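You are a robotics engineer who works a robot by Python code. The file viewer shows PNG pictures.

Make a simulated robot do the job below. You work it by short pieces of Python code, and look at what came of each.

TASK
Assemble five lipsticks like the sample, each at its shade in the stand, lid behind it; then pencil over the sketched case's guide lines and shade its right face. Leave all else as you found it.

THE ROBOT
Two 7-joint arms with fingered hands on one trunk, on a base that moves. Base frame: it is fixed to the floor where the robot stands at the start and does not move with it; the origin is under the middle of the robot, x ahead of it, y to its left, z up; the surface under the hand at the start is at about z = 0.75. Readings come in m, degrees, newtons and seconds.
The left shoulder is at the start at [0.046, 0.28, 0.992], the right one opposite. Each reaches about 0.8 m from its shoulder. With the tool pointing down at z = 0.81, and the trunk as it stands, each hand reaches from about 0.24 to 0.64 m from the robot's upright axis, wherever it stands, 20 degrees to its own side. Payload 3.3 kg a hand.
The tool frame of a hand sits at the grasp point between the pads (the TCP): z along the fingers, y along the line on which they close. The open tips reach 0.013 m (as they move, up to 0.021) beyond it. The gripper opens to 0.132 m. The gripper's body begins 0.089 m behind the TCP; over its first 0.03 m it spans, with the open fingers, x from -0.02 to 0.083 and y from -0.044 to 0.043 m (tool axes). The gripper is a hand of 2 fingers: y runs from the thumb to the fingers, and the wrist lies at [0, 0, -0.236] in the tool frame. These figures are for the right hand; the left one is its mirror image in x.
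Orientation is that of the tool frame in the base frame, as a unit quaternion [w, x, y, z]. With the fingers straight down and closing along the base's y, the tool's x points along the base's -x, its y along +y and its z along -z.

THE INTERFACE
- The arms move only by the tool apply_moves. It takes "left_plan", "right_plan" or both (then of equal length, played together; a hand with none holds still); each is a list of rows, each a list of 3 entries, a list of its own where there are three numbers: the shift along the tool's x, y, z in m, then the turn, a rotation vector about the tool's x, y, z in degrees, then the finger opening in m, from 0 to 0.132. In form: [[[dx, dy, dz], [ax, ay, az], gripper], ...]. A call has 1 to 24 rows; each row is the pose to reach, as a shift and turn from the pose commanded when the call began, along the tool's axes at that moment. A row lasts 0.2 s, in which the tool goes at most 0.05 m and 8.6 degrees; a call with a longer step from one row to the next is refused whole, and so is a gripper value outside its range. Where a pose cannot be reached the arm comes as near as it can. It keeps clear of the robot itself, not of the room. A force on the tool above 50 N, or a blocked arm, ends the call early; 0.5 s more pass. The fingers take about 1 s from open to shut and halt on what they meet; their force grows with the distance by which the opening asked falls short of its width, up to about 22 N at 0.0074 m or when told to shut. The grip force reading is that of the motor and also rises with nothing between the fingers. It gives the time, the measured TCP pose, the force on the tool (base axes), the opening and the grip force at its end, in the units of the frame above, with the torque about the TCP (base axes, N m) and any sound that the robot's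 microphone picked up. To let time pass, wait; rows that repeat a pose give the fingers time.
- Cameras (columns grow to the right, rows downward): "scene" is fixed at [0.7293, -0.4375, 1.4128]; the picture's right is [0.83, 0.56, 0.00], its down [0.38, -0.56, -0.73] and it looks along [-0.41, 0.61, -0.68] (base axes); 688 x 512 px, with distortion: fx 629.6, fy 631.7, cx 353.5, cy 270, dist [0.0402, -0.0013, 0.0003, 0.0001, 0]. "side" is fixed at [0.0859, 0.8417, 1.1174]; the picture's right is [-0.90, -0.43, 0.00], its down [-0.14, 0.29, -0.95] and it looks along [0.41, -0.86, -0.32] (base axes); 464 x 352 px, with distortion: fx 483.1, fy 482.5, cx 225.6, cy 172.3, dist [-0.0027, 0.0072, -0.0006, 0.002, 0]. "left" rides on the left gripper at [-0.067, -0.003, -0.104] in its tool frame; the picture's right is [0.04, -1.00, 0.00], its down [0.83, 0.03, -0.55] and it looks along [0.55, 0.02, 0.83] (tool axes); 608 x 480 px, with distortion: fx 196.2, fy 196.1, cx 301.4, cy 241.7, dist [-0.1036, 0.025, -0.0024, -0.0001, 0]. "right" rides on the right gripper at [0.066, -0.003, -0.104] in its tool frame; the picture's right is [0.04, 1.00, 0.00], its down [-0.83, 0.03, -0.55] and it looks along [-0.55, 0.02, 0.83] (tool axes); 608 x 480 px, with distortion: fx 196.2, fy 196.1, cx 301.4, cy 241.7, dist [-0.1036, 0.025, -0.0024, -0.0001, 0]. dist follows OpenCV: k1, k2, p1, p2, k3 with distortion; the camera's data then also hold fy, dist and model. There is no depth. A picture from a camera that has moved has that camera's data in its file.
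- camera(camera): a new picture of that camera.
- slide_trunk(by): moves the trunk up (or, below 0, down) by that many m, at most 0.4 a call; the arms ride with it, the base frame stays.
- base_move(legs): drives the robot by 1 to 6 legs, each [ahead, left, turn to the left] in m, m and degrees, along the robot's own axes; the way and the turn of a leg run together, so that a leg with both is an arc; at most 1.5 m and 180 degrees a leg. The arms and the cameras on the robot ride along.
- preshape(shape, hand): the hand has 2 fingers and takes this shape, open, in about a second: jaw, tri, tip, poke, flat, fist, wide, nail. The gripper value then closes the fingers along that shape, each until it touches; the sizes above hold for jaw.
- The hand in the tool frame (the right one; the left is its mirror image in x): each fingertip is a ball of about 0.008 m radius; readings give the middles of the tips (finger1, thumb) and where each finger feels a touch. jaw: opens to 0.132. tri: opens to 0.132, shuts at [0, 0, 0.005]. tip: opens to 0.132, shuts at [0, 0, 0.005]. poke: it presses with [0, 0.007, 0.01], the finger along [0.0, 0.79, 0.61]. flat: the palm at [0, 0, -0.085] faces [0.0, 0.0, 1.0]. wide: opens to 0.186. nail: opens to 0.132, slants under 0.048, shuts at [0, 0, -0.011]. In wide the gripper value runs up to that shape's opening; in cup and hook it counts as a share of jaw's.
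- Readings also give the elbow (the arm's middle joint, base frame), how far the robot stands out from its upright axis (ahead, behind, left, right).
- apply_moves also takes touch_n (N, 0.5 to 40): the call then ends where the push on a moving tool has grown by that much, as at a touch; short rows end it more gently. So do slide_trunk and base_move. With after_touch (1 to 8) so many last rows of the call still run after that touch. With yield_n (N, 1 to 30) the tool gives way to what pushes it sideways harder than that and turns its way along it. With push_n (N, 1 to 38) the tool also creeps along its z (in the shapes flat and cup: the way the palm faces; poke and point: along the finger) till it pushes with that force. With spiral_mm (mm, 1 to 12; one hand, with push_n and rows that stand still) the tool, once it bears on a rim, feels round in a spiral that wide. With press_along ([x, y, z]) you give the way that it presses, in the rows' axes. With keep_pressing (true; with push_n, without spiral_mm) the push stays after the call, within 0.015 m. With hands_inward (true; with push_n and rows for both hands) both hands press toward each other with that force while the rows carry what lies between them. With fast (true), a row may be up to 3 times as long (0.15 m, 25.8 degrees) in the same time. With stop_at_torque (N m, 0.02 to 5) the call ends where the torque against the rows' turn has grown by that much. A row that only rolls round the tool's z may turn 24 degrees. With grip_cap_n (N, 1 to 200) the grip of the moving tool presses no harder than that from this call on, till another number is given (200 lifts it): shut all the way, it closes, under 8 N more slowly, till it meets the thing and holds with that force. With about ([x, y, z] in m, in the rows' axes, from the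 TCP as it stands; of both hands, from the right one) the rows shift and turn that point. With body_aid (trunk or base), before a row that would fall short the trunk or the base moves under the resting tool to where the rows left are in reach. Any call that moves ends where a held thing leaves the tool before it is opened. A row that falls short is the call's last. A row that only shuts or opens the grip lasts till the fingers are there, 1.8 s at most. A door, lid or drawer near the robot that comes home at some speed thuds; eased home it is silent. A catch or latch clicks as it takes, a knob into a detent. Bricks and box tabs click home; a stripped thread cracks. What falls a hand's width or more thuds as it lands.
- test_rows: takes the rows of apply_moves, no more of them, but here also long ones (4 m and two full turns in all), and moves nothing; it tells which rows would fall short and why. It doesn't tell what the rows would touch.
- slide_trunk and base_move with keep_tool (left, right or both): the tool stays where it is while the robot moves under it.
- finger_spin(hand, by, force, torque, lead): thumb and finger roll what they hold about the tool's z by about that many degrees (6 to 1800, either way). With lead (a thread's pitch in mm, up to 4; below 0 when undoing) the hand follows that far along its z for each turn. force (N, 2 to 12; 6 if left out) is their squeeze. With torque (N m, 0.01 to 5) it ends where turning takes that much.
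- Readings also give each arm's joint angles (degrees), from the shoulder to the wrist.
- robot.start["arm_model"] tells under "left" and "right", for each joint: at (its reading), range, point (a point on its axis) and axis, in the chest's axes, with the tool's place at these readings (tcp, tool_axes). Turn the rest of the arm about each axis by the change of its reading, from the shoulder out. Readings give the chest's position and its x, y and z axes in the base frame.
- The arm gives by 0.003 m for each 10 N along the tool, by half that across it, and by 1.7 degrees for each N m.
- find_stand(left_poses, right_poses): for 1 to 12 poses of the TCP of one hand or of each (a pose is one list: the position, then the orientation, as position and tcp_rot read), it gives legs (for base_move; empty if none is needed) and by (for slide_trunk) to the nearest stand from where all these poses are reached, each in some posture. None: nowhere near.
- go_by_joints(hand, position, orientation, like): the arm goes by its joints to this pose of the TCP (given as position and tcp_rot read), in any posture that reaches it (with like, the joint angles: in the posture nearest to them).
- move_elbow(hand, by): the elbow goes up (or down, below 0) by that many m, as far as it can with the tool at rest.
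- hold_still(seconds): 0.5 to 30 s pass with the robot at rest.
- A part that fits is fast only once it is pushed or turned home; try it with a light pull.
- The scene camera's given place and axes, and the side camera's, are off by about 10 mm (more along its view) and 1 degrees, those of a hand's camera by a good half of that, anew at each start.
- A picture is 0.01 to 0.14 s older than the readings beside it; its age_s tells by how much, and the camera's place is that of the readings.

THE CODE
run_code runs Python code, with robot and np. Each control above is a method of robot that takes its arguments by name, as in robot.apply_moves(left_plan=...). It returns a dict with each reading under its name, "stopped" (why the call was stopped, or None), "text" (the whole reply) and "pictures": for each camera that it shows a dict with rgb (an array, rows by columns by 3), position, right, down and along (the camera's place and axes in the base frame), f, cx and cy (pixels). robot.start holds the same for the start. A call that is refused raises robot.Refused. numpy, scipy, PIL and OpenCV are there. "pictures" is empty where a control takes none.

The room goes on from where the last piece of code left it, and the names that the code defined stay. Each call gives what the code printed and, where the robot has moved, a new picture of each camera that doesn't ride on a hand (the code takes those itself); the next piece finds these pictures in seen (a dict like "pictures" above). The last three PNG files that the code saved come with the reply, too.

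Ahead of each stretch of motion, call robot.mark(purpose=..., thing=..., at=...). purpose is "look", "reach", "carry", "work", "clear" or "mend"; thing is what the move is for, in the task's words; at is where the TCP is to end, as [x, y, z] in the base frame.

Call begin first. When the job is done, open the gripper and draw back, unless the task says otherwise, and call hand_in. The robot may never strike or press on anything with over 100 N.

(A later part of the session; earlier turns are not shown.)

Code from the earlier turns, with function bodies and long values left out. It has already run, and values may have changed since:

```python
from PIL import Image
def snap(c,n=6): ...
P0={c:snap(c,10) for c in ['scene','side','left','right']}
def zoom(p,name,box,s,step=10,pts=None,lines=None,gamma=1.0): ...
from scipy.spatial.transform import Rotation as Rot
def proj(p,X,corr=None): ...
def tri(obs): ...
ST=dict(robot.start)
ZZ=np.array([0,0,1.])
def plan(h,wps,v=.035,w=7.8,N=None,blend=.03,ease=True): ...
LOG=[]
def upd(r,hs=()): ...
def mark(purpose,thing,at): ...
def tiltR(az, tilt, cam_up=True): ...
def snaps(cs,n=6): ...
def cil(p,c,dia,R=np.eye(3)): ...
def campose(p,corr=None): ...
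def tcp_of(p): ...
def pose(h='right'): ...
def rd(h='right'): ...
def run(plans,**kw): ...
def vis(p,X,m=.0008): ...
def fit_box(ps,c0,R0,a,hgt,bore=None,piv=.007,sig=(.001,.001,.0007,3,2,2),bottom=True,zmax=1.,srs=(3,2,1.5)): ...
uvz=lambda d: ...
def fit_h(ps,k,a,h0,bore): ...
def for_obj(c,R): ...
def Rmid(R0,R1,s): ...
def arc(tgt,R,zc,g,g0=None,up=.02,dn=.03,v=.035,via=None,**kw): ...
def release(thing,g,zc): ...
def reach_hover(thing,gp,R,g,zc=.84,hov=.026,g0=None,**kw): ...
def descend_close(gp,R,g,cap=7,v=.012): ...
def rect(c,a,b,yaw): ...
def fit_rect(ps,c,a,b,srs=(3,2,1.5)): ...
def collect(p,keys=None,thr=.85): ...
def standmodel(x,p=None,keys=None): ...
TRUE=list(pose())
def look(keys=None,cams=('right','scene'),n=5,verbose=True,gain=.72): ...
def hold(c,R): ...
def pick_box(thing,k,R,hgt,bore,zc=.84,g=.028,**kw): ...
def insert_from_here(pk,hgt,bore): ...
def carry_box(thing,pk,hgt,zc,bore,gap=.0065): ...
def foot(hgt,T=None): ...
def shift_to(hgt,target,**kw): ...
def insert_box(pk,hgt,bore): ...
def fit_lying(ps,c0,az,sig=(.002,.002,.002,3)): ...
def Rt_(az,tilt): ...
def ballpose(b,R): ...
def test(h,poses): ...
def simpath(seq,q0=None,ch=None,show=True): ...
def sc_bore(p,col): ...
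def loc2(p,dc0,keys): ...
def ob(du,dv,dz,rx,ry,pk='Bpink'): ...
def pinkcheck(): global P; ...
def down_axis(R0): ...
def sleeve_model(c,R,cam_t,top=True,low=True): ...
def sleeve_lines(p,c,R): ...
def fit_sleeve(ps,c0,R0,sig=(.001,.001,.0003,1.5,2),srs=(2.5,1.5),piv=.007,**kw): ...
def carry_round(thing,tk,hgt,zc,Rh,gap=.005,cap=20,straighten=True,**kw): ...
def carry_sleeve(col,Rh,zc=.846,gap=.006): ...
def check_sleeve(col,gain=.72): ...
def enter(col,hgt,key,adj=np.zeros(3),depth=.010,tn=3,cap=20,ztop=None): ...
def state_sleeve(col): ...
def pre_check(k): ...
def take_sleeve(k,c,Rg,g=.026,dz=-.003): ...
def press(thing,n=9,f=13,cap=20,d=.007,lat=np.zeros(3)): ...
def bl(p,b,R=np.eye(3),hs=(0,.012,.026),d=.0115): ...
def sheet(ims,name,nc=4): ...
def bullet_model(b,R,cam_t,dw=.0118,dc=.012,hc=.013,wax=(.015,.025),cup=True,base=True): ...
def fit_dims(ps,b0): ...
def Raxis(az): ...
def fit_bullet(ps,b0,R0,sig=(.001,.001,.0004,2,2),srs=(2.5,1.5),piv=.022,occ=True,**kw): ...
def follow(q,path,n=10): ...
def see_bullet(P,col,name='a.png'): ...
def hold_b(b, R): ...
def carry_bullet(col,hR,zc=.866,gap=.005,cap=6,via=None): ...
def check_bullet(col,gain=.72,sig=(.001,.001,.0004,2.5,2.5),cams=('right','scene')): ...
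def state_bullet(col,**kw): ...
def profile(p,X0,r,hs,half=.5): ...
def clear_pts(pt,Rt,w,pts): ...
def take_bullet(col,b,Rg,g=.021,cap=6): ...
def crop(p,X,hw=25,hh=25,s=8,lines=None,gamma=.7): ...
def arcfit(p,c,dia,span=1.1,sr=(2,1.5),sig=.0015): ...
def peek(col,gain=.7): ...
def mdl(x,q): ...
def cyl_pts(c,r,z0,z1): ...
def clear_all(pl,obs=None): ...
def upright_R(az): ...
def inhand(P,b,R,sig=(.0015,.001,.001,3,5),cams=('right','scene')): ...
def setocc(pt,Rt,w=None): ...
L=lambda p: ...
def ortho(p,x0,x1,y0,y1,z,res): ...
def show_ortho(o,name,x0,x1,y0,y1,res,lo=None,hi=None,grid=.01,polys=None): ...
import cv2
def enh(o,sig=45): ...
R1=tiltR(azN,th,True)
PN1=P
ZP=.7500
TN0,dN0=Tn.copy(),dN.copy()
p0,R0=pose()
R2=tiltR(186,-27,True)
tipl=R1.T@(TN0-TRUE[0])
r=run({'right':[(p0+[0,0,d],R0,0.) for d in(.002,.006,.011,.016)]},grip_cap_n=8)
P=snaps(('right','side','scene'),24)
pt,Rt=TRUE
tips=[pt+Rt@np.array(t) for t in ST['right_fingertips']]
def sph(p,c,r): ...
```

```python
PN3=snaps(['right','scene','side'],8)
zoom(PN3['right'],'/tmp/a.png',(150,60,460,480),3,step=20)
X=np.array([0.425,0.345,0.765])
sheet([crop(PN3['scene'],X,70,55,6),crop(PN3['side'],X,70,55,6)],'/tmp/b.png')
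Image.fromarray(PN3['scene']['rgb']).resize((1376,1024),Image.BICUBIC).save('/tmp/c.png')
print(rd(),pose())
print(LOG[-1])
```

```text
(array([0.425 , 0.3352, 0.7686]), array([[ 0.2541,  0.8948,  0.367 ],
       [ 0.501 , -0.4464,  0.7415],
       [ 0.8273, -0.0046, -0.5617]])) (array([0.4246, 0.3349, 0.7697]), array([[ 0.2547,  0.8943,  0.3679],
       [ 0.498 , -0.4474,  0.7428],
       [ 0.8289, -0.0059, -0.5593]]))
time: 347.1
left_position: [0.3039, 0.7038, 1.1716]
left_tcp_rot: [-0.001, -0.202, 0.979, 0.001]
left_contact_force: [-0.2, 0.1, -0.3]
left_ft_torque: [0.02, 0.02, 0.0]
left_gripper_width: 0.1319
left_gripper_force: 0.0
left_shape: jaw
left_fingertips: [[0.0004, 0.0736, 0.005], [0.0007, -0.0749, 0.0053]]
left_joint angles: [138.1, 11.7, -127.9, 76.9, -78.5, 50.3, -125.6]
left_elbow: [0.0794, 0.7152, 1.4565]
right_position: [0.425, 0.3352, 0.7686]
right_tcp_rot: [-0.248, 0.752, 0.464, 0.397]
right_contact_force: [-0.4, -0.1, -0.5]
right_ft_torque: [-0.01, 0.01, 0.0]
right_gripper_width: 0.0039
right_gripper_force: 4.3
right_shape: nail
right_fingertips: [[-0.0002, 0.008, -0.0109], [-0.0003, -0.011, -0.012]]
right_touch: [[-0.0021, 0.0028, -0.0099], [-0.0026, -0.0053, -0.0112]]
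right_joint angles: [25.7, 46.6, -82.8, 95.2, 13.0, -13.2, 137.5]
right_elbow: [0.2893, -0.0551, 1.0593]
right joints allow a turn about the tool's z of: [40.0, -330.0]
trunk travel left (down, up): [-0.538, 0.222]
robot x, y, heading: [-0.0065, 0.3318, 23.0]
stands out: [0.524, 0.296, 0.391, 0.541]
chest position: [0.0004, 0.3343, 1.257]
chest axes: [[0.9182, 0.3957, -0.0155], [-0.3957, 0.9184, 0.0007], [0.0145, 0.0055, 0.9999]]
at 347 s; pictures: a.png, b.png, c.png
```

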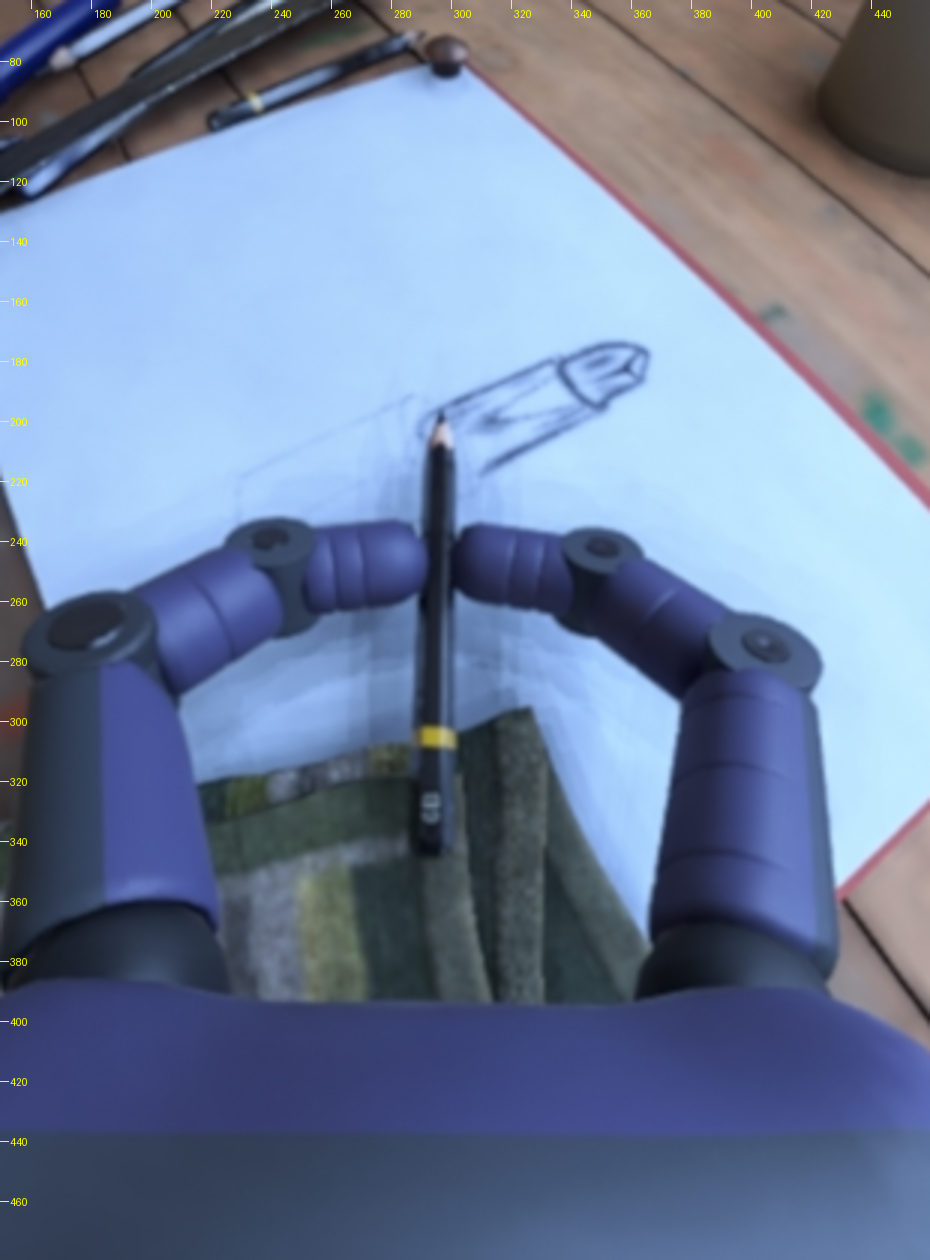

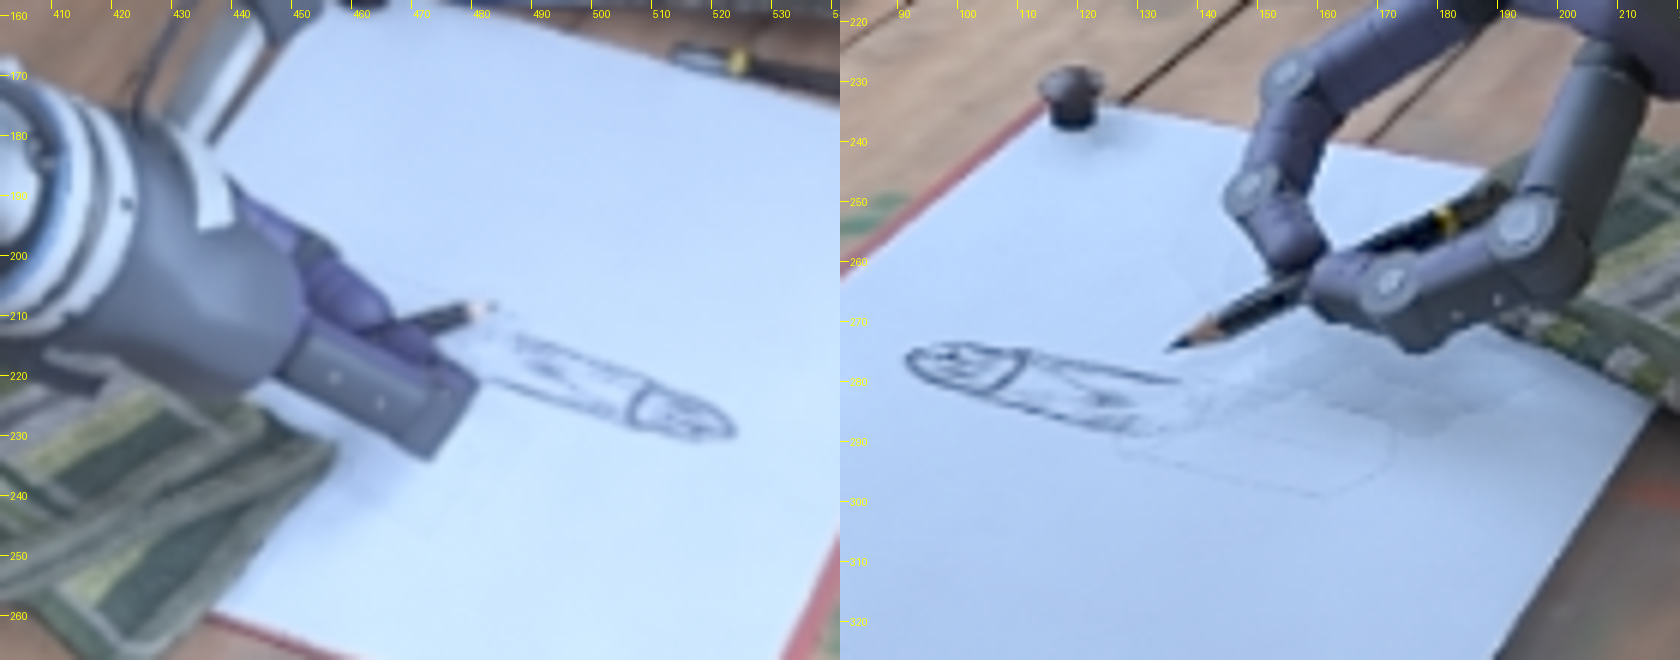

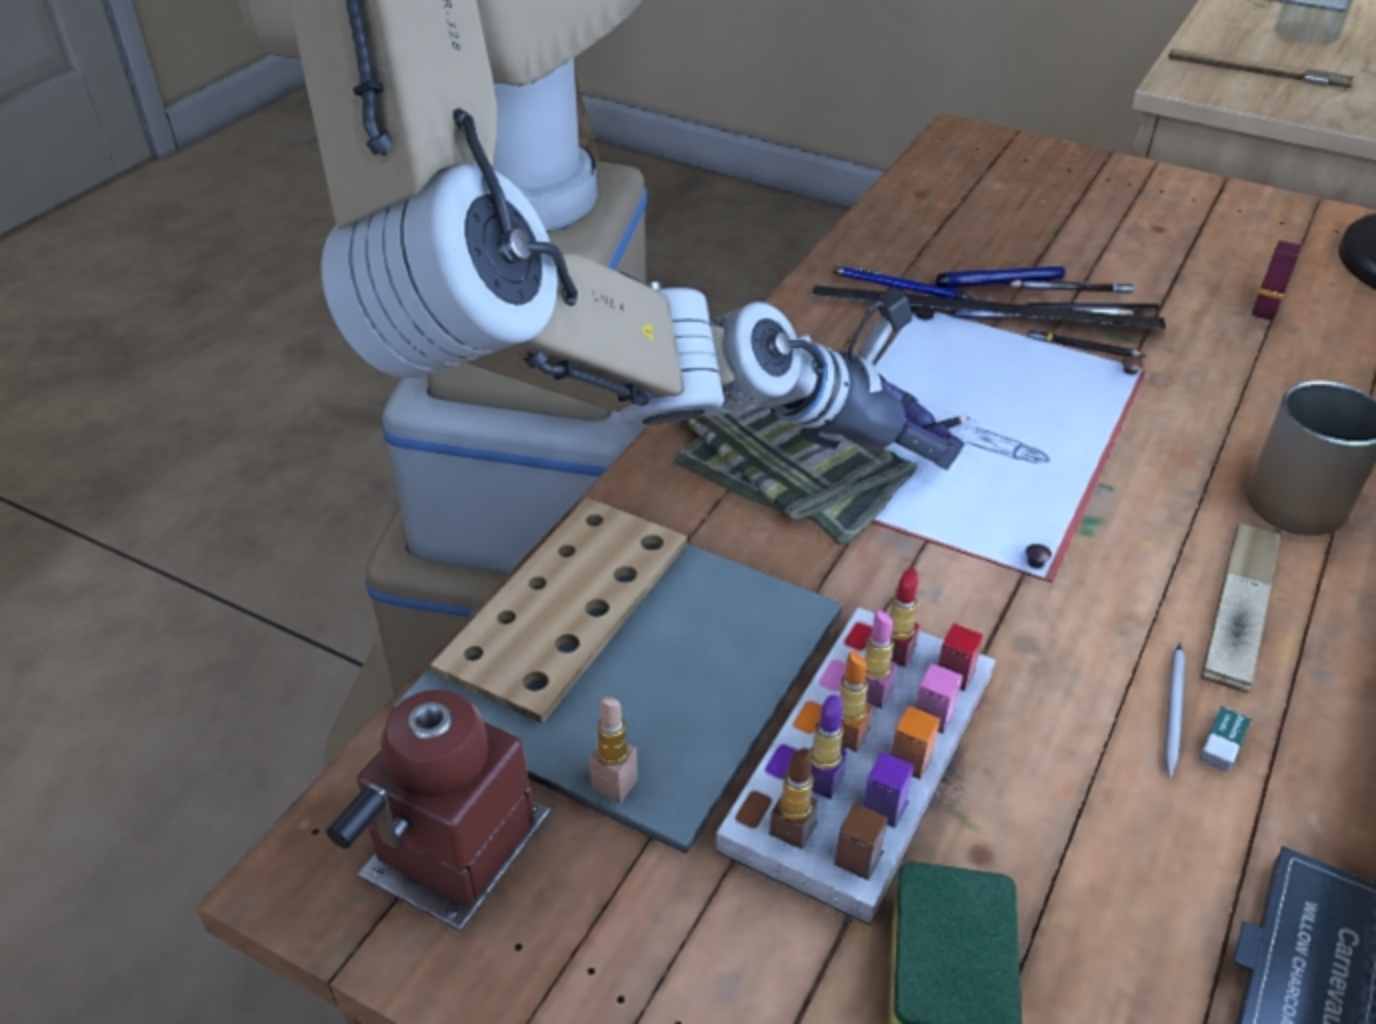

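```python
r=robot.hold_still(seconds=2.0); upd(r,['right'])
print(r.get('right_touch'),r.get('right_fingertips'),r.get('right_mean force'))
PN4=snaps(['right','side'],8)
zoom(PN3['right'],'/tmp/a1.bmp',(260,180,330,360),6,step=10)
zoom(PN4['right'],'/tmp/a2.bmp',(260,180,330,360),6,step=10)
d=np.abs(PN3['right']['f32']-PN4['right']['f32']).mean(-1)
dd=Image.fromarray(np.clip(d*6,0,255).astype(np.uint8)).crop((260,180,330,360)).resize((420,1080),Image.BICUBIC).convert('RGB')
sheet([Image.open('/tmp/a1.bmp'),Image.open('/tmp/a2.bmp'),dd],'/tmp/a.png')
```

```text
[right] t=349.1 p=[0.4249 0.3353 0.7685] F=[-0.2, -0.3, -0.7] w=0.0039 gf=3.5 j=[25.6, 46.6, -82.9, 95.1, 13.0, -13.1, 137.5] stop=None
[[-0.0025, 0.0032, -0.0097], [-0.0022, -0.0051, -0.0108]] [[-0.0002, 0.008, -0.0109], [-0.0003, -0.011, -0.012]] [0.0, 0.23, 0.06]
at 349 s; pictures: scene, side, a.png
```

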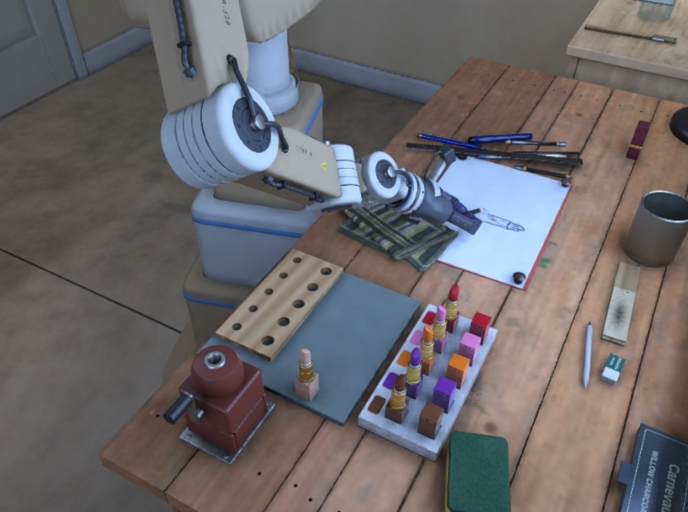

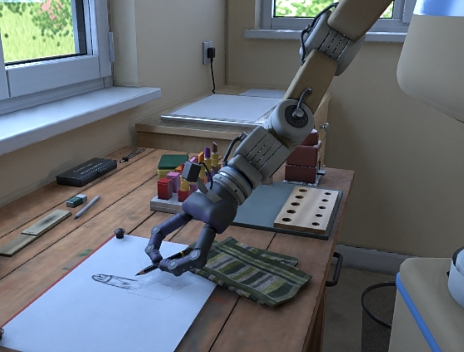

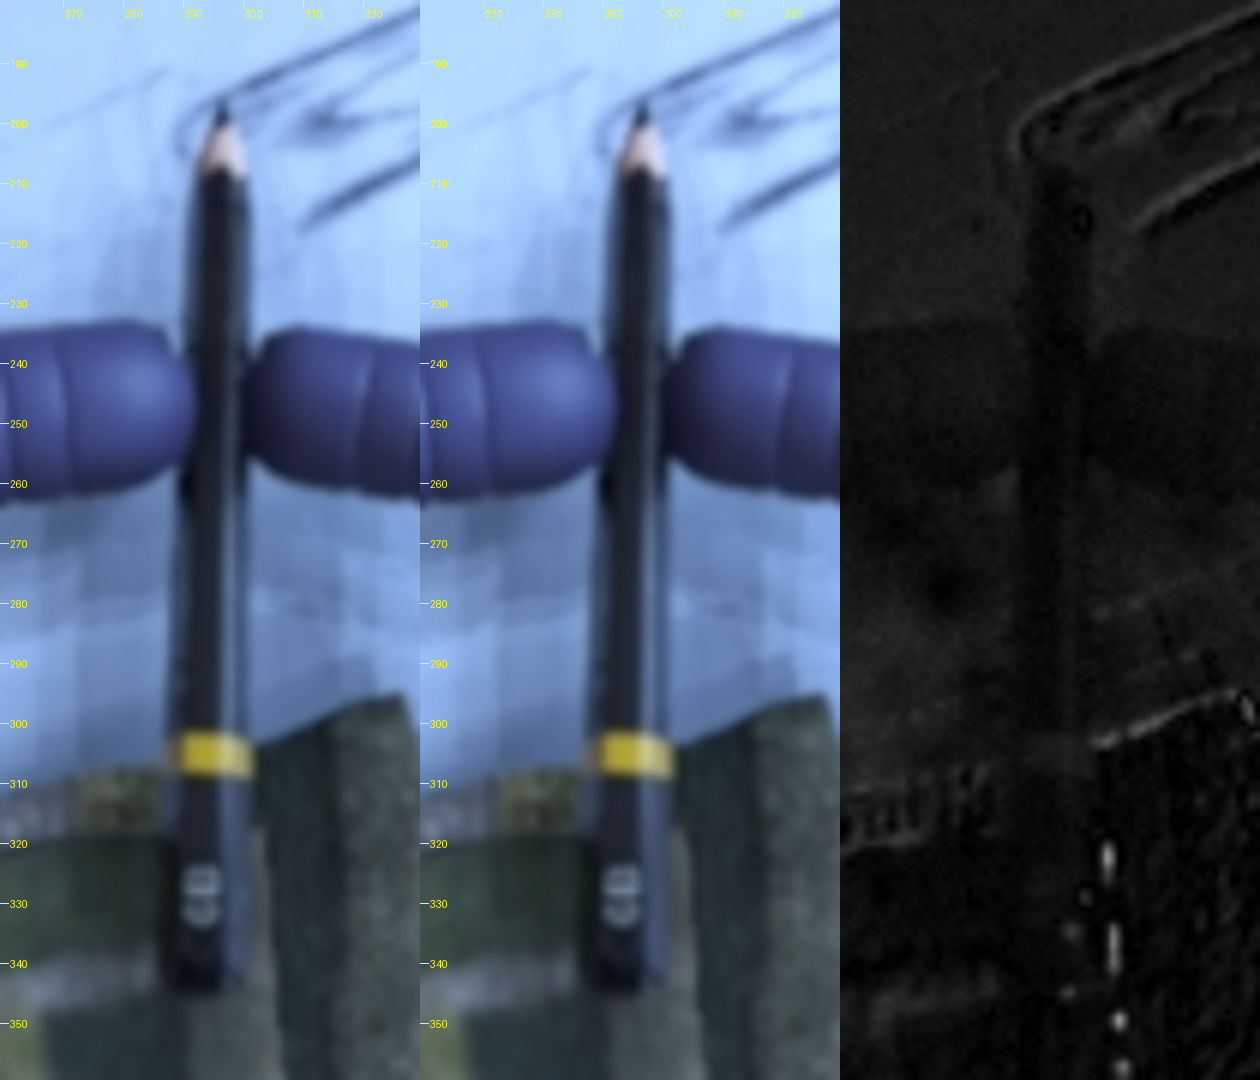

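```python
mark('reach','pencil',pose()[0])
r=robot.apply_moves(right_plan=[[[0,0,0],[0,0,0],0.0]]*2,grip_cap_n=12); upd(r,['right'])
print(r.get('right_touch'),r.get('right_fingertips'))
print([l for l in r['text'].split('\n') if not l.startswith(('left','right_','chest','stands','robot','trunk'))])
PN5=snaps(['right','side'],8)
zoom(PN5['right'],'/tmp/a2.bmp',(260,180,330,360),6,step=10)
d=np.abs(PN5['right']['f32']-PN4['right']['f32']).mean(-1)
dd=Image.fromarray(np.clip(d*6,0,255).astype(np.uint8)).crop((260,180,330,360)).resize((420,1080),Image.BICUBIC).convert('RGB')
sheet([Image.open('/tmp/a1.bmp'),Image.open('/tmp/a2.bmp'),dd],'/tmp/a.png')
```

```text
[right] t=349.5 p=[0.4249 0.3353 0.7685] F=[0.8, -0.2, -0.3] w=0.0034 gf=5.4 j=[25.6, 46.6, -82.9, 95.1, 13.0, -13.1, 137.5] stop=None
[[-0.0024, 0.0035, -0.0102], [-0.0029, -0.0049, -0.0106]] [[-0.0002, 0.008, -0.0109], [-0.0003, -0.011, -0.012]]
['time: 349.5', "right joints allow a turn about the tool's z of: [40.0, -330.0]"]
at 350 s; pictures: scene, side, a.png
```

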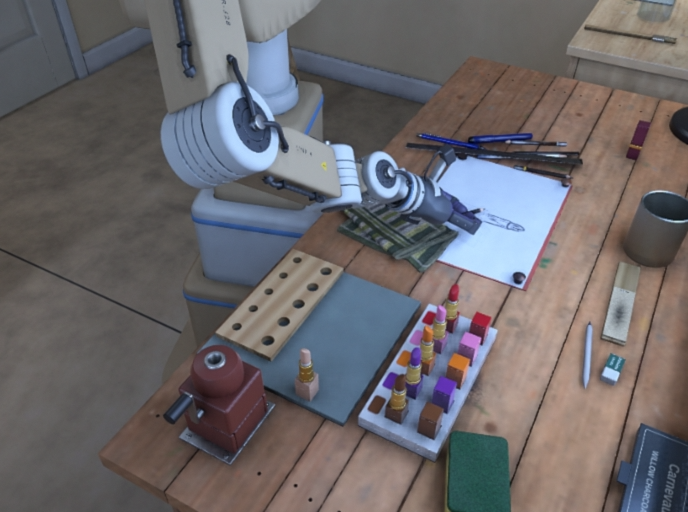

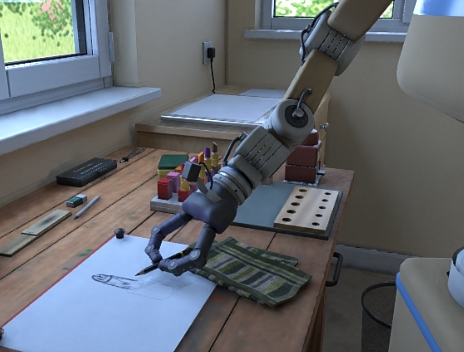

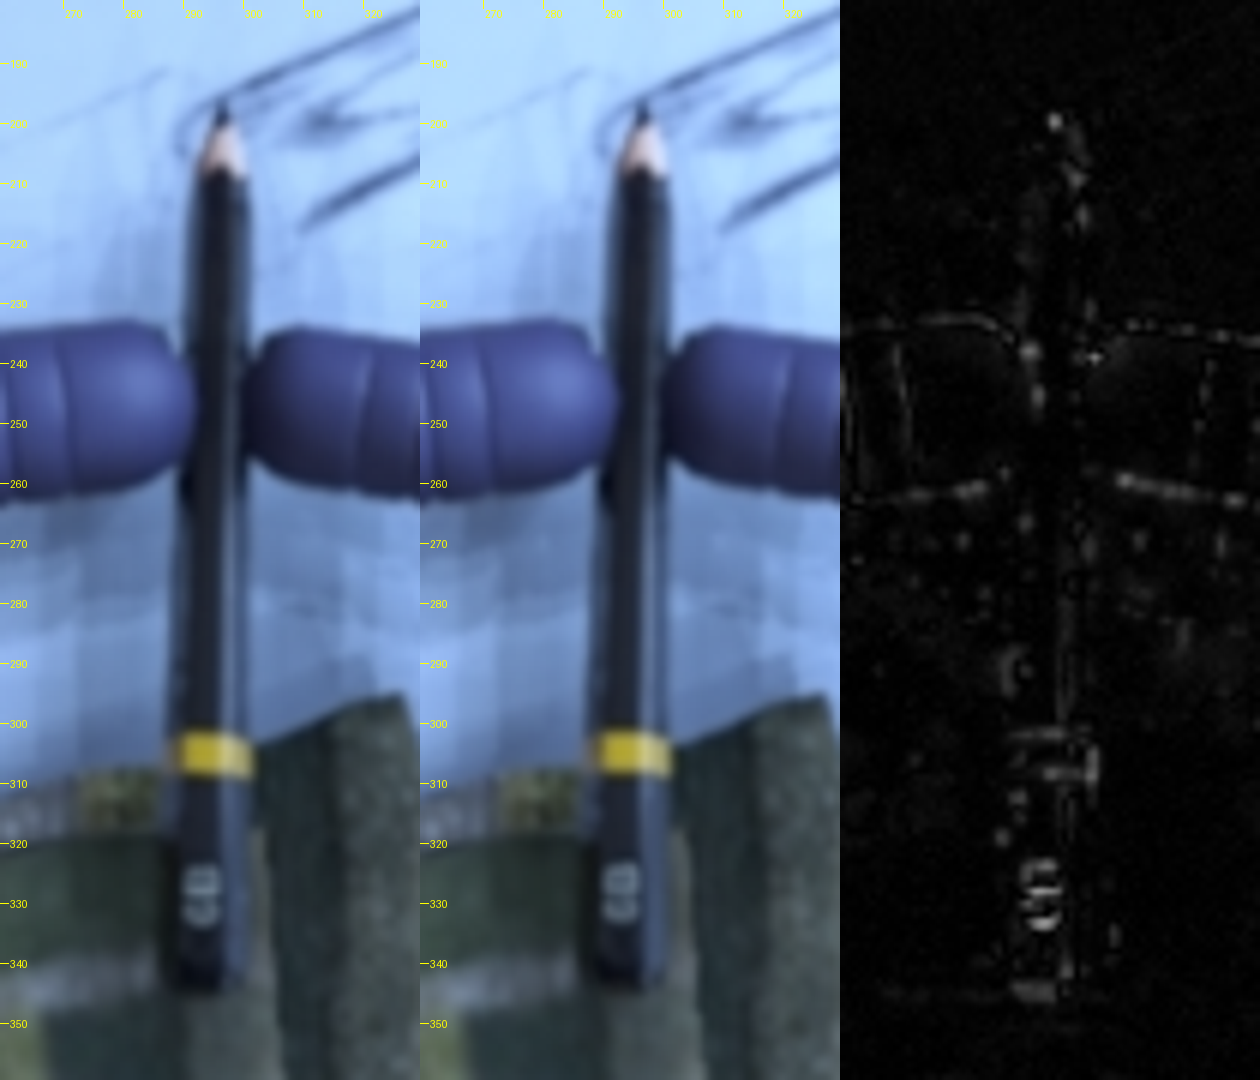

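```python
box=(0.375,0.525,0.325,0.40); res=0.00015
ims=[]
for p in [P0['left'],PN1['right'],PN5['right'],PN5['side']]:
    o=ortho(p,*box,ZP,res); ims.append(show_ortho(enh(o),None,*box,res,.8,1.02))
sheet(ims,'/tmp/a.png')
print(ZP)
```

```text
0.75
at 350 s; pictures: none, as the robot has not moved
```

View /tmp/a.png

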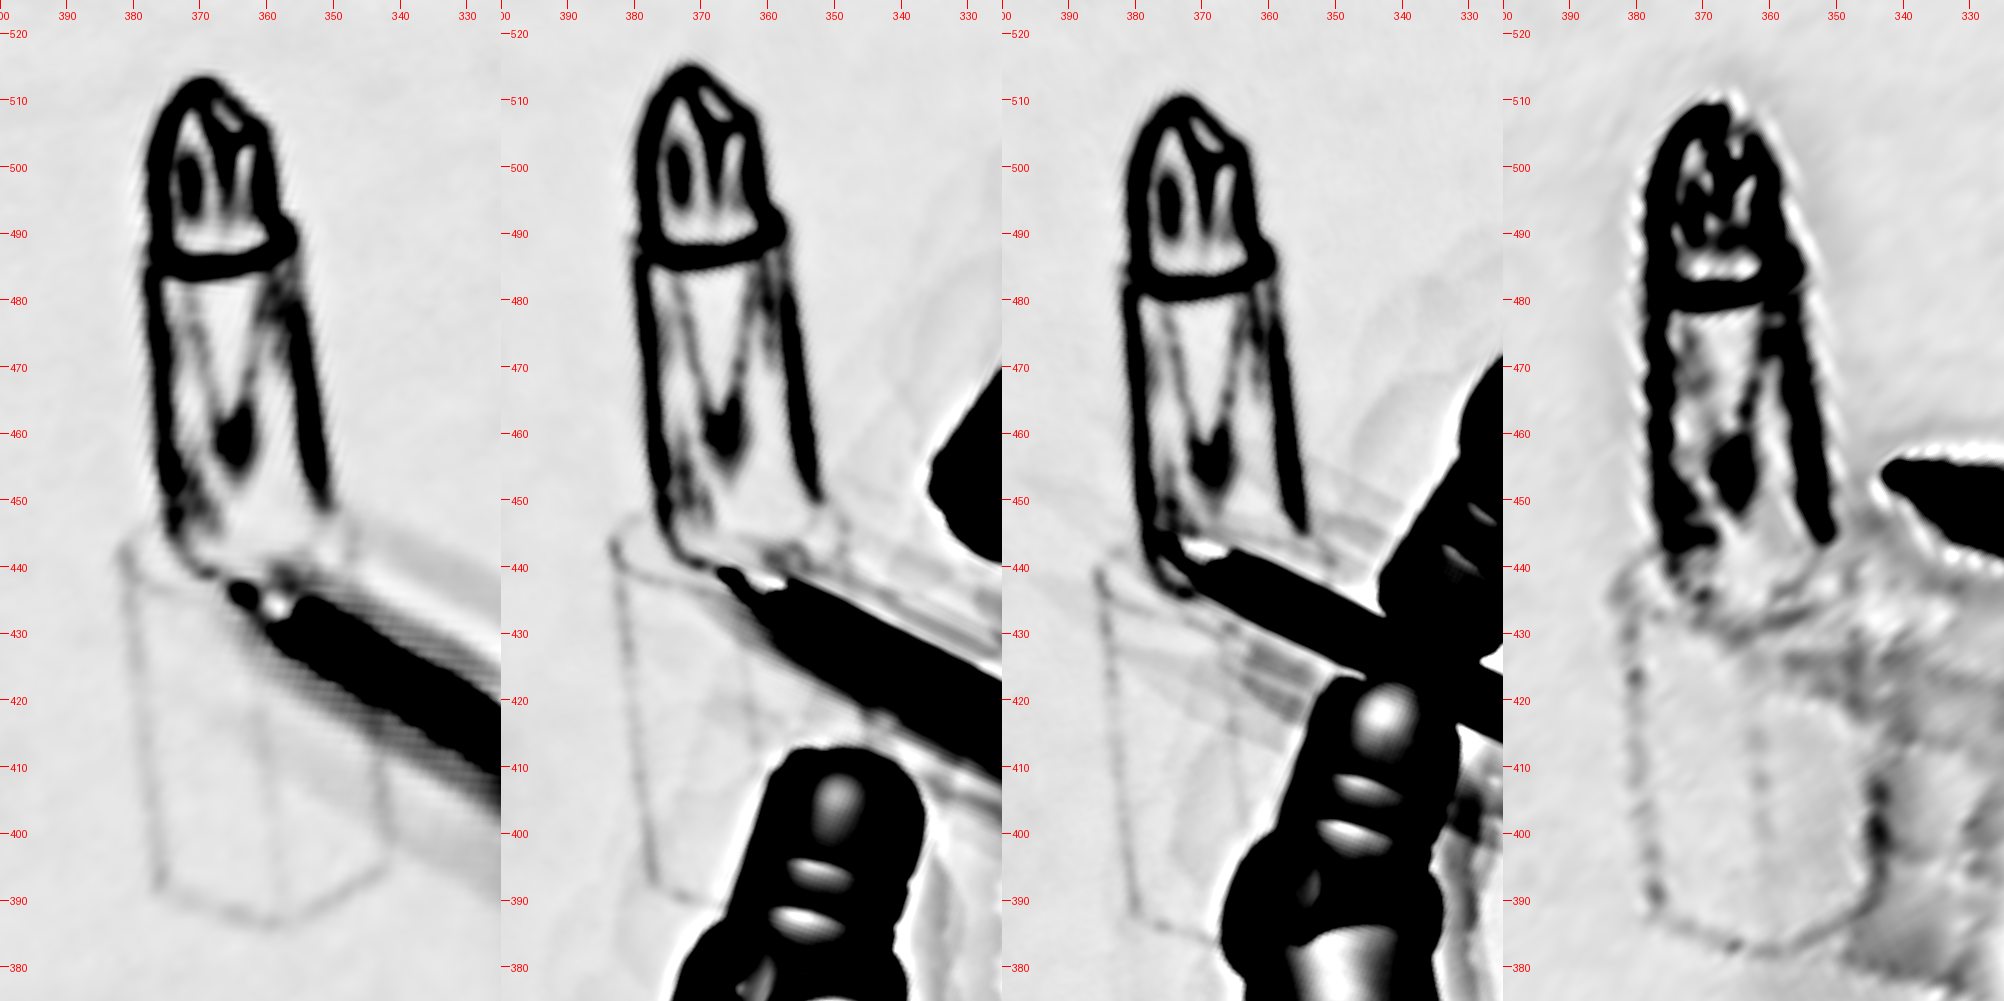

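```python
p=PN5['right']; s=PN5['side']; c=PN5['scene'] if 'scene' in PN5 else PN3['scene']
pt,Rt=tcp_of(p)
print(pt,rd()[0])
tipW=tri([(p,(294.6,196.0)),(s,(134.6,275.2))]); print('tip',tipW,Rt.T@(tipW-pt)*1000)
bandW=tri([(p,(294.9,305.3)),(s,(181.2,253.0))]); print('band',bandW,Rt.T@(bandW-pt)*1000, np.linalg.norm(tipW-bandW))
a=Rt.T@(tipW-bandW); a/=np.linalg.norm(a); print(a,np.degrees(np.arctan2(a[0],a[2])),np.degrees(np.arcsin(a[1])))
print(proj(p,tipW),proj(s,tipW),proj(p,bandW),proj(s,bandW), proj(c,tipW))
sheet([crop(s,tipW,15,12,20),crop(s,bandW,15,12,20),crop(c,tipW,15,12,20)],'/tmp/a.png')
```

```text
[0.4255 0.3354 0.7683] [0.4249 0.3353 0.7685]
tip [0.437  0.3665 0.7681] [18.2438 -3.6049 27.4493]
band [0.4051 0.2973 0.7761] [-17.7225  -1.3928 -40.1663] 0.07661813472766607
[ 0.4694 -0.0289  0.8825] 28.009537364589224 -1.654425394003594
[[294.1144 196.587 ]] [[134.2455 275.0202]] [[293.337  307.4718]] [[180.2402 252.9588]] [[485.0299 207.2381]]
at 350 s; pictures: a.png
```

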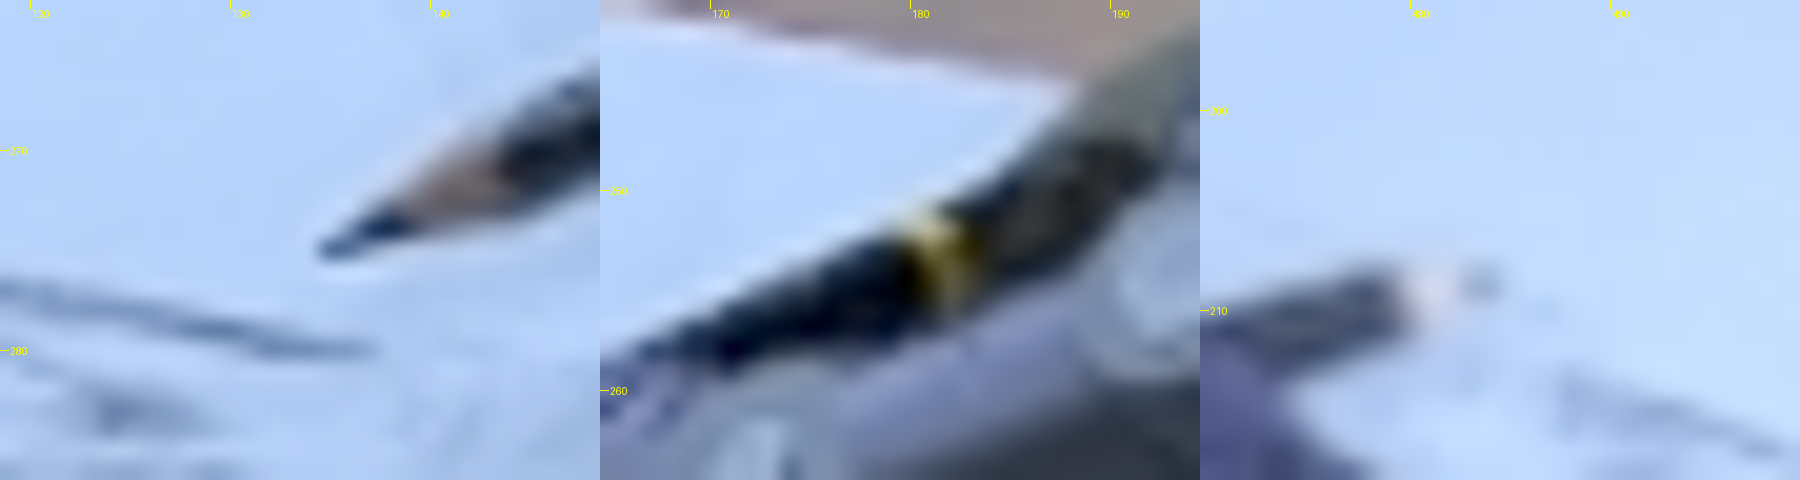

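View /tmp/a.png

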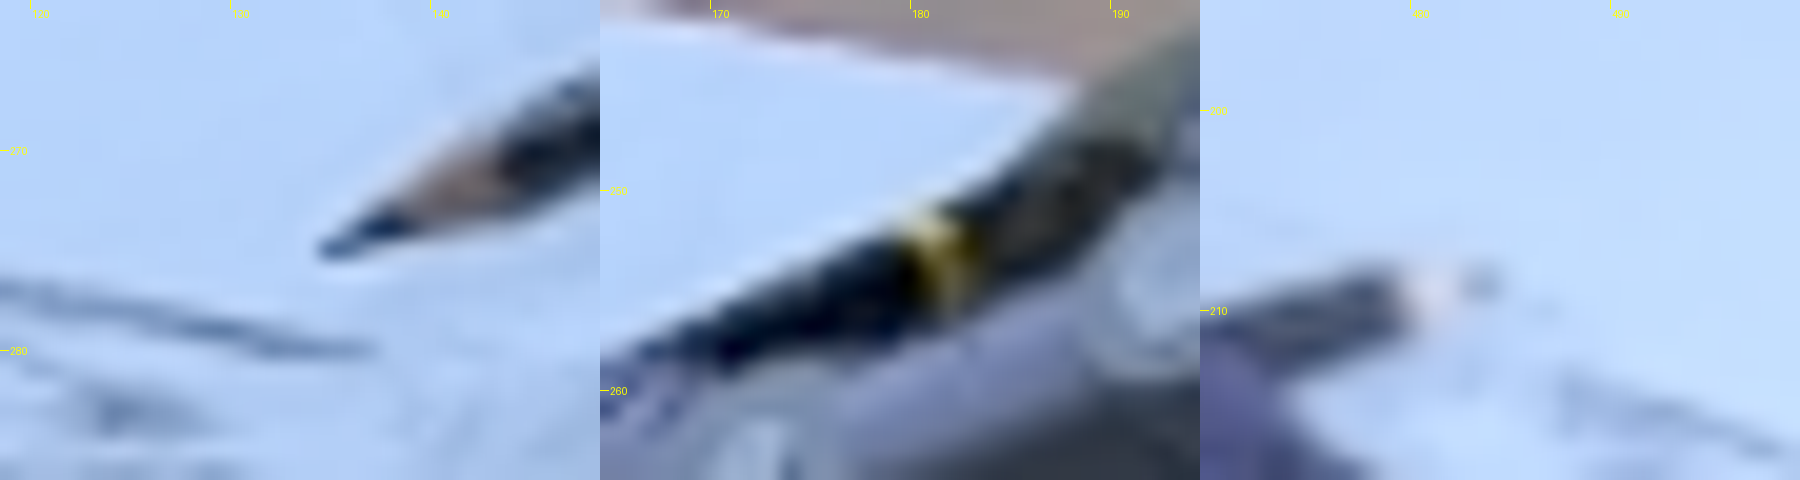

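```python
TIP=np.array([.0182,-.0036,.0274]); AX=np.array([0.466,-0.029,0.884]); AX/=np.linalg.norm(AX)
def upright(az):
    R=tiltR(az,-27.8,True); a=R@AX; v=np.cross(a,[0,0,-1.]); return Rot.from_rotvec(v/np.linalg.norm(v)*np.arcsin(np.linalg.norm(v))).as_matrix()@R
RW=upright(186); print(RW,RW@AX)
def at_tip(x,y,z,R=None):
    R=RW if R is None else R
    return np.array([x,y,z])-R@TIP
p0,R0=pose()
pe=at_tip(0.4445,0.353,ZP+0.014)
print(p0,pe,np.degrees(Rot.from_matrix(R0.T@RW).magnitude()))
q0=np.array(ST['right_joint angles'])
for name,mid in [('direct',Rmid(R0,RW,.5)),('via',tiltR(135,15,True))]:
    pm=at_tip(0.440,0.358,ZP+0.04,mid)
    pl=plan('right',[(pm,mid,0),(pe,RW,0)],v=.02,w=7.8)
    print(name,len(pl),[round((p+R@TIP)[2]*1000-750) for p,R,g in pl])
    print(test('right',[(p,R) for p,R,g in pl][:24]))
    q=q0.copy()
    for i in range(0,len(pl)-1,3):
        j=min(i+3,len(pl)-1); q,w_,el=follow(q,[pl[i][:2],pl[j][:2]],4); print('  ',np.round(q).astype(int),round(w_,4),np.round(el,2))
    print(clear_all(pl))
print([ (j['range']) for j in robot.start['arm_model']['right']['joints']] if 'joints' in robot.start['arm_model']['right'] else robot.start['arm_model']['right'].keys())
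```

```text
[[-0.8812 -0.1045  0.4611]
 [-0.079   0.9941  0.0743]
 [-0.4661  0.029  -0.8842]] [ 0. -0. -1.]
[0.4246 0.3349 0.7697] [0.4475 0.356  0.7968] 137.27155296650773
direct 19 [21, 24, 26, 28, 31, 32, 33, 34, 33, 32, 31, 29, 26, 23, 21, 18, 16, 15, 14]
every row is in reach
   [ 40  49 -87 100  -7 -19 127] 0.0 [ 0.33 -0.05  1.09]
   [ 52  47 -90 101 -25 -25 119] 0.0 [ 0.36 -0.03  1.12]
   [ 62  40 -93 100 -40 -31 113] 0.0 [0.38 0.01 1.14]
   [ 68  30 -98  97 -52 -36 106] 0.0 [0.4  0.07 1.15]
   [  71   19 -104   93  -62  -42  100] 0.0 [0.4  0.12 1.16]
   [  72   11 -109   89  -67  -45   95] 0.0 [0.39 0.16 1.16]
[137, 134, 134, 135, 139, 145, 152, 159, 167, 175, 181, 185, 191, 196, 200, 202, 204, 206, 207]
via 21 [20, 22, 24, 26, 27, 29, 30, 31, 32, 33, 33, 32, 31, 29, 27, 24, 21, 19, 16, 15, 14]
every row is in reach
   [ 46  48 -86  93 -18  -9 136] 0.0001 [ 0.35 -0.04  1.1 ]
   [ 61  40 -91  84 -41  -2 130] 0.0 [0.38 0.02 1.14]
   [ 73  26 -99  69 -57   7 119] 0.0 [0.4  0.09 1.17]
   [  78   17 -106   68  -62    2  111] 0.0 [0.4  0.14 1.19]
   [  81   14 -112   80  -61  -14  108] 0.0 [0.4  0.16 1.2 ]
   [  81    8 -120   88  -61  -32  105] 0.0 [0.39 0.18 1.19]
   [  80    6 -123   90  -61  -38  104] 0.0001 [0.39 0.19 1.19]
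[133, 125, 120, 120, 124, 131, 142, 153, 165, 177, 185, 192, 197, 202, 204, 205, 205, 206, 207, 207, 207]
dict_keys(['at', 'range', 'point', 'axis', 'slides', 'tcp', 'tool_axes'])
at 350 s; pictures: scene, side
```

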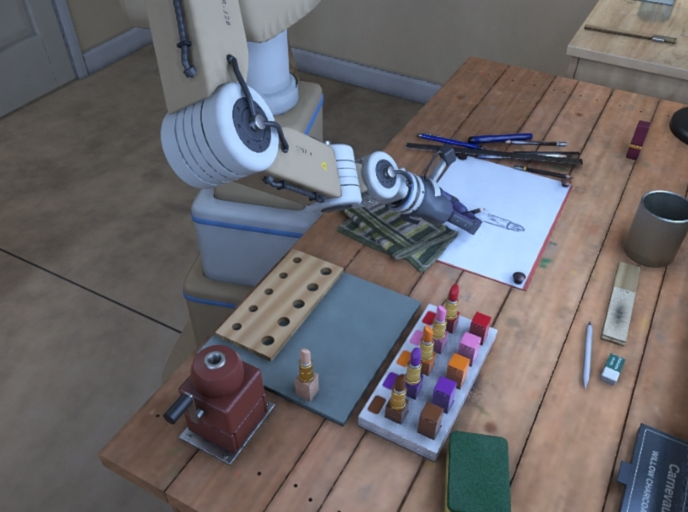

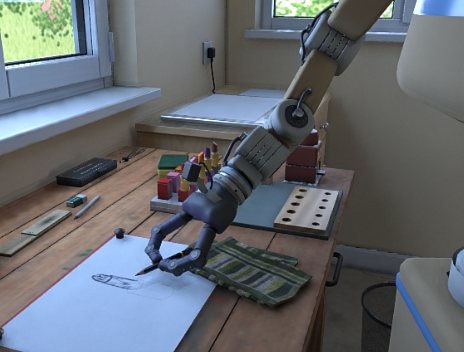

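```python
HP=np.array([[sx*.012,sy*y,z] for sx in(-1,1) for sy in(-1,1) for y,z in[(.012,-.004),(.035,-.012),(.05,-.04),(.05,-.09),(.045,-.13)]]+[[.083,0.02,-.09],[.083,-.02,-.09],[-.045,0,-.14],list(TIP-AX*.096)])
mid=Rmid(R0,RW,.5); pm=at_tip(0.440,0.358,ZP+0.045,mid)
pl=plan('right',[(pm,mid,0),(pe,RW,0)],v=.02,w=7.0)
print(len(pl)); print([round(((p+HP@R.T)[:,2].min()-.75)*1000) for p,R,g in pl]); print([round((p+R@TIP)[2]*1000-750) for p,R,g in pl])
print(round(((p0+HP@R0.T)[:,2].min()-.75)*1000))
print(test('right',[(p,R) for p,R,g in pl]))
```

```text
22
[14, 18, 23, 27, 31, 35, 39, 42, 45, 48, 51, 53, 55, 56, 55, 54, 52, 50, 48, 46, 45, 44]
[21, 24, 27, 29, 31, 34, 36, 37, 37, 37, 37, 36, 34, 32, 29, 27, 24, 21, 18, 16, 15, 14]
12
every row is in reach
at 350 s; pictures: scene, side
```

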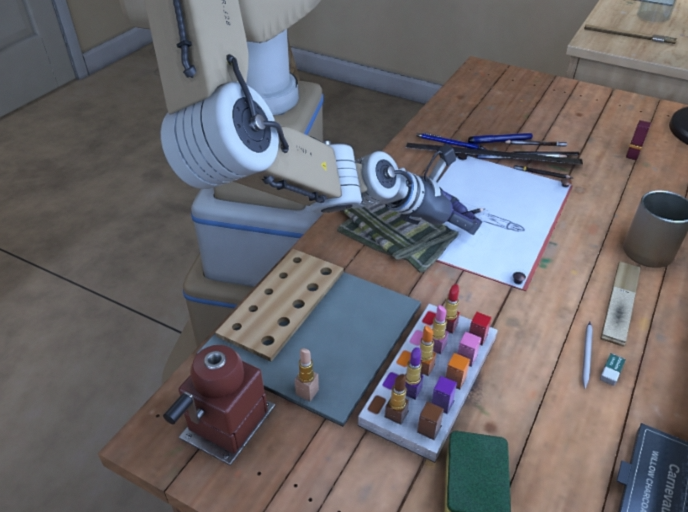

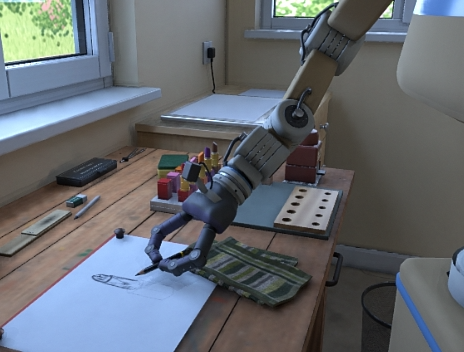

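```python
mark('carry','pencil',pe)
r=run({'right':pl},grip_cap_n=7)
print(r.get('right_touch'))
D0=snaps(['right','side','scene'],12)
zoom(D0['right'],'/tmp/a.png',(200,60,400,380),4,step=20)
box=(0.372,0.462,0.330,0.40); res=0.0001
show_ortho(enh(ortho(D0['right'],*box,ZP,res)),'/tmp/b.png',*box,res,.75,1.02)
```

```text
[right] t=355.1 p=[0.4468 0.3563 0.7961] err=[-0.7  0.3 -0.7] er=[-0.3 -0.3 -0.1] F=[0.2, 0.7, 0.4] w=0.0026 gf=3.0 j=[72, 11, -109, 90, -69, -46, 97] stop=None
[[-0.0015, 0.0029, -0.0093], [-0.0013, -0.0049, -0.0103]]
at 355 s; pictures: scene, side, a.png, b.png
```

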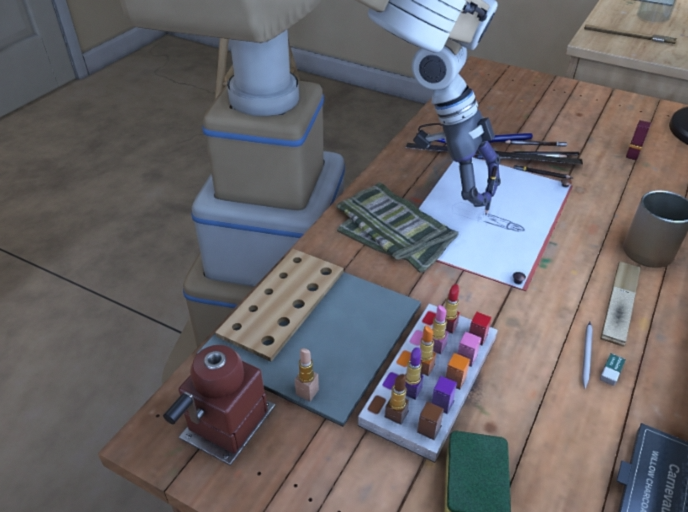

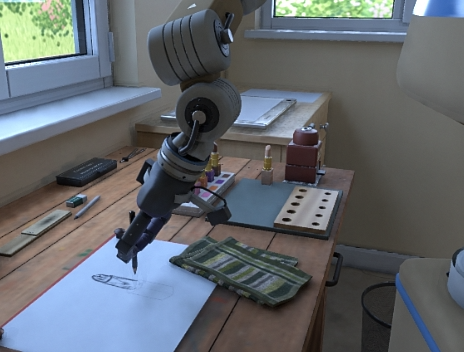

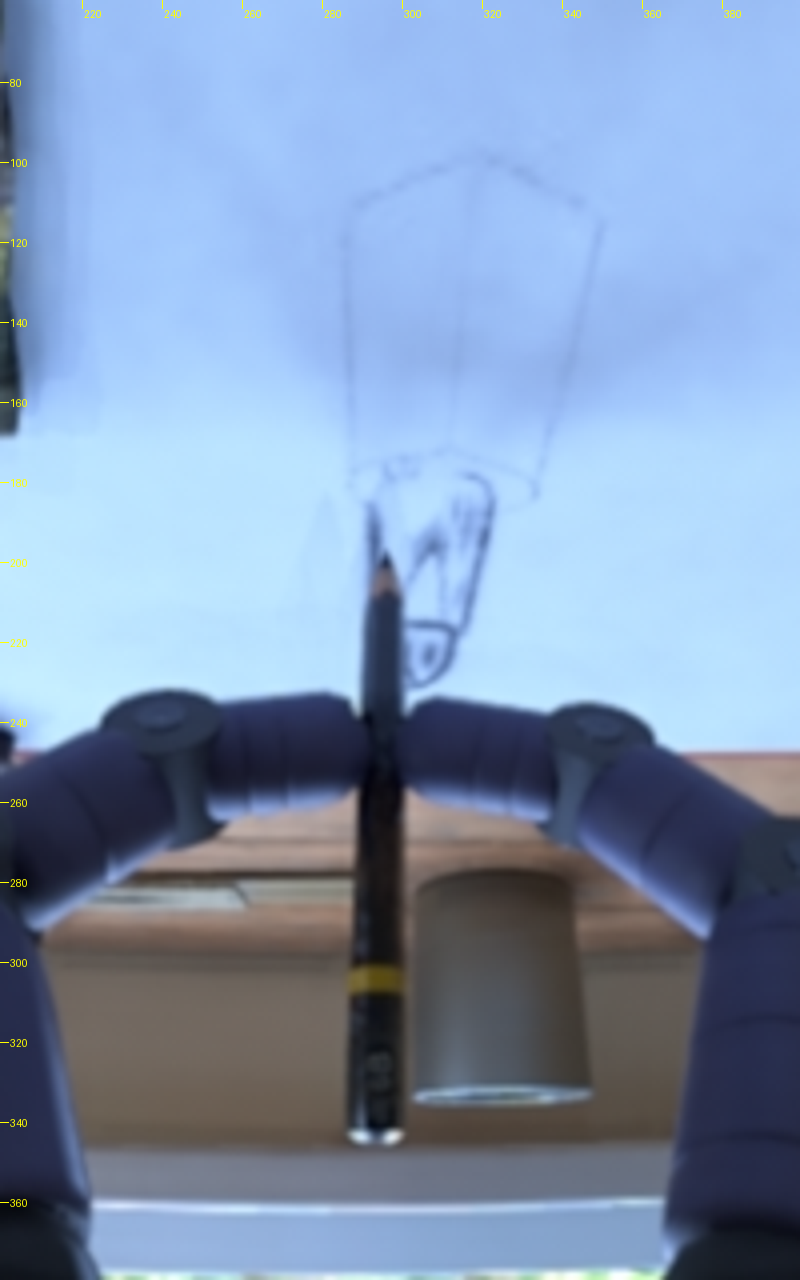

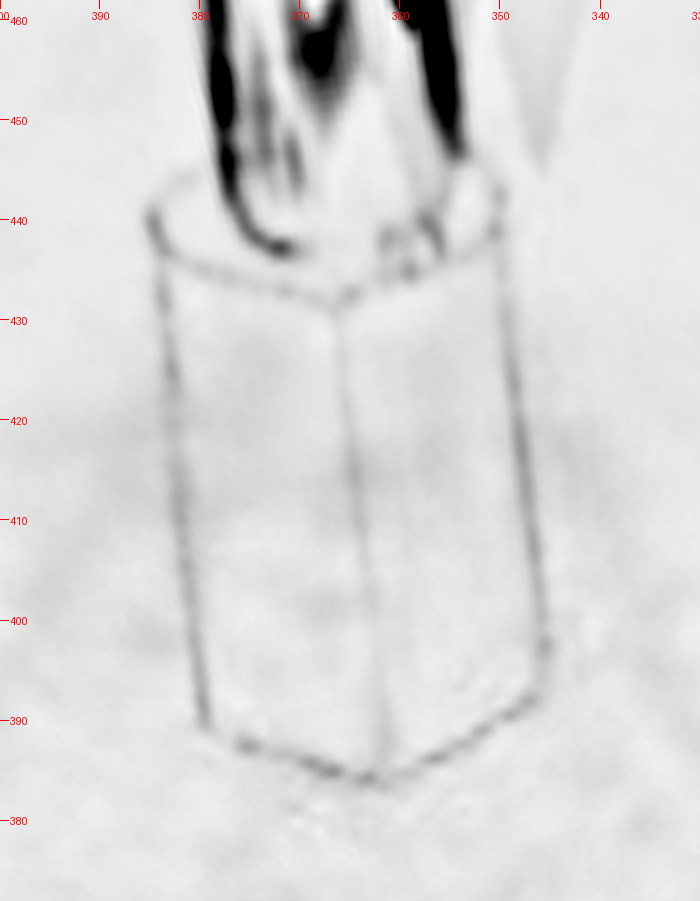

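```python
D0r=snap('right',40); D0r['st']=dict(ST)
box=(0.375,0.455,0.335,0.395); res=0.00007
o=ortho(D0r,*box,ZP,res).mean(-1)
bg=cv2.GaussianBlur(cv2.morphologyEx(o,cv2.MORPH_CLOSE,cv2.getStructuringElement(cv2.MORPH_ELLIPSE,(75,75))),(0,0),20)
E0=o/bg
im1=show_ortho(E0,None,*box,res,.86,1.01,grid=.005)
im2=show_ortho(E0,None,*box,res,.5,1.01,grid=.005)
sheet([im1,im2],'/tmp/a.png')
zoom(D0r,'/tmp/b.png',(275,160,345,215),18,step=5)
print(ST['right_gripper_force'],ST['right_fingertips'])
```

```text
3.0 [[-0.0002, 0.008, -0.0109], [-0.0003, -0.011, -0.012]]
at 355 s; pictures: a.png, b.png
```

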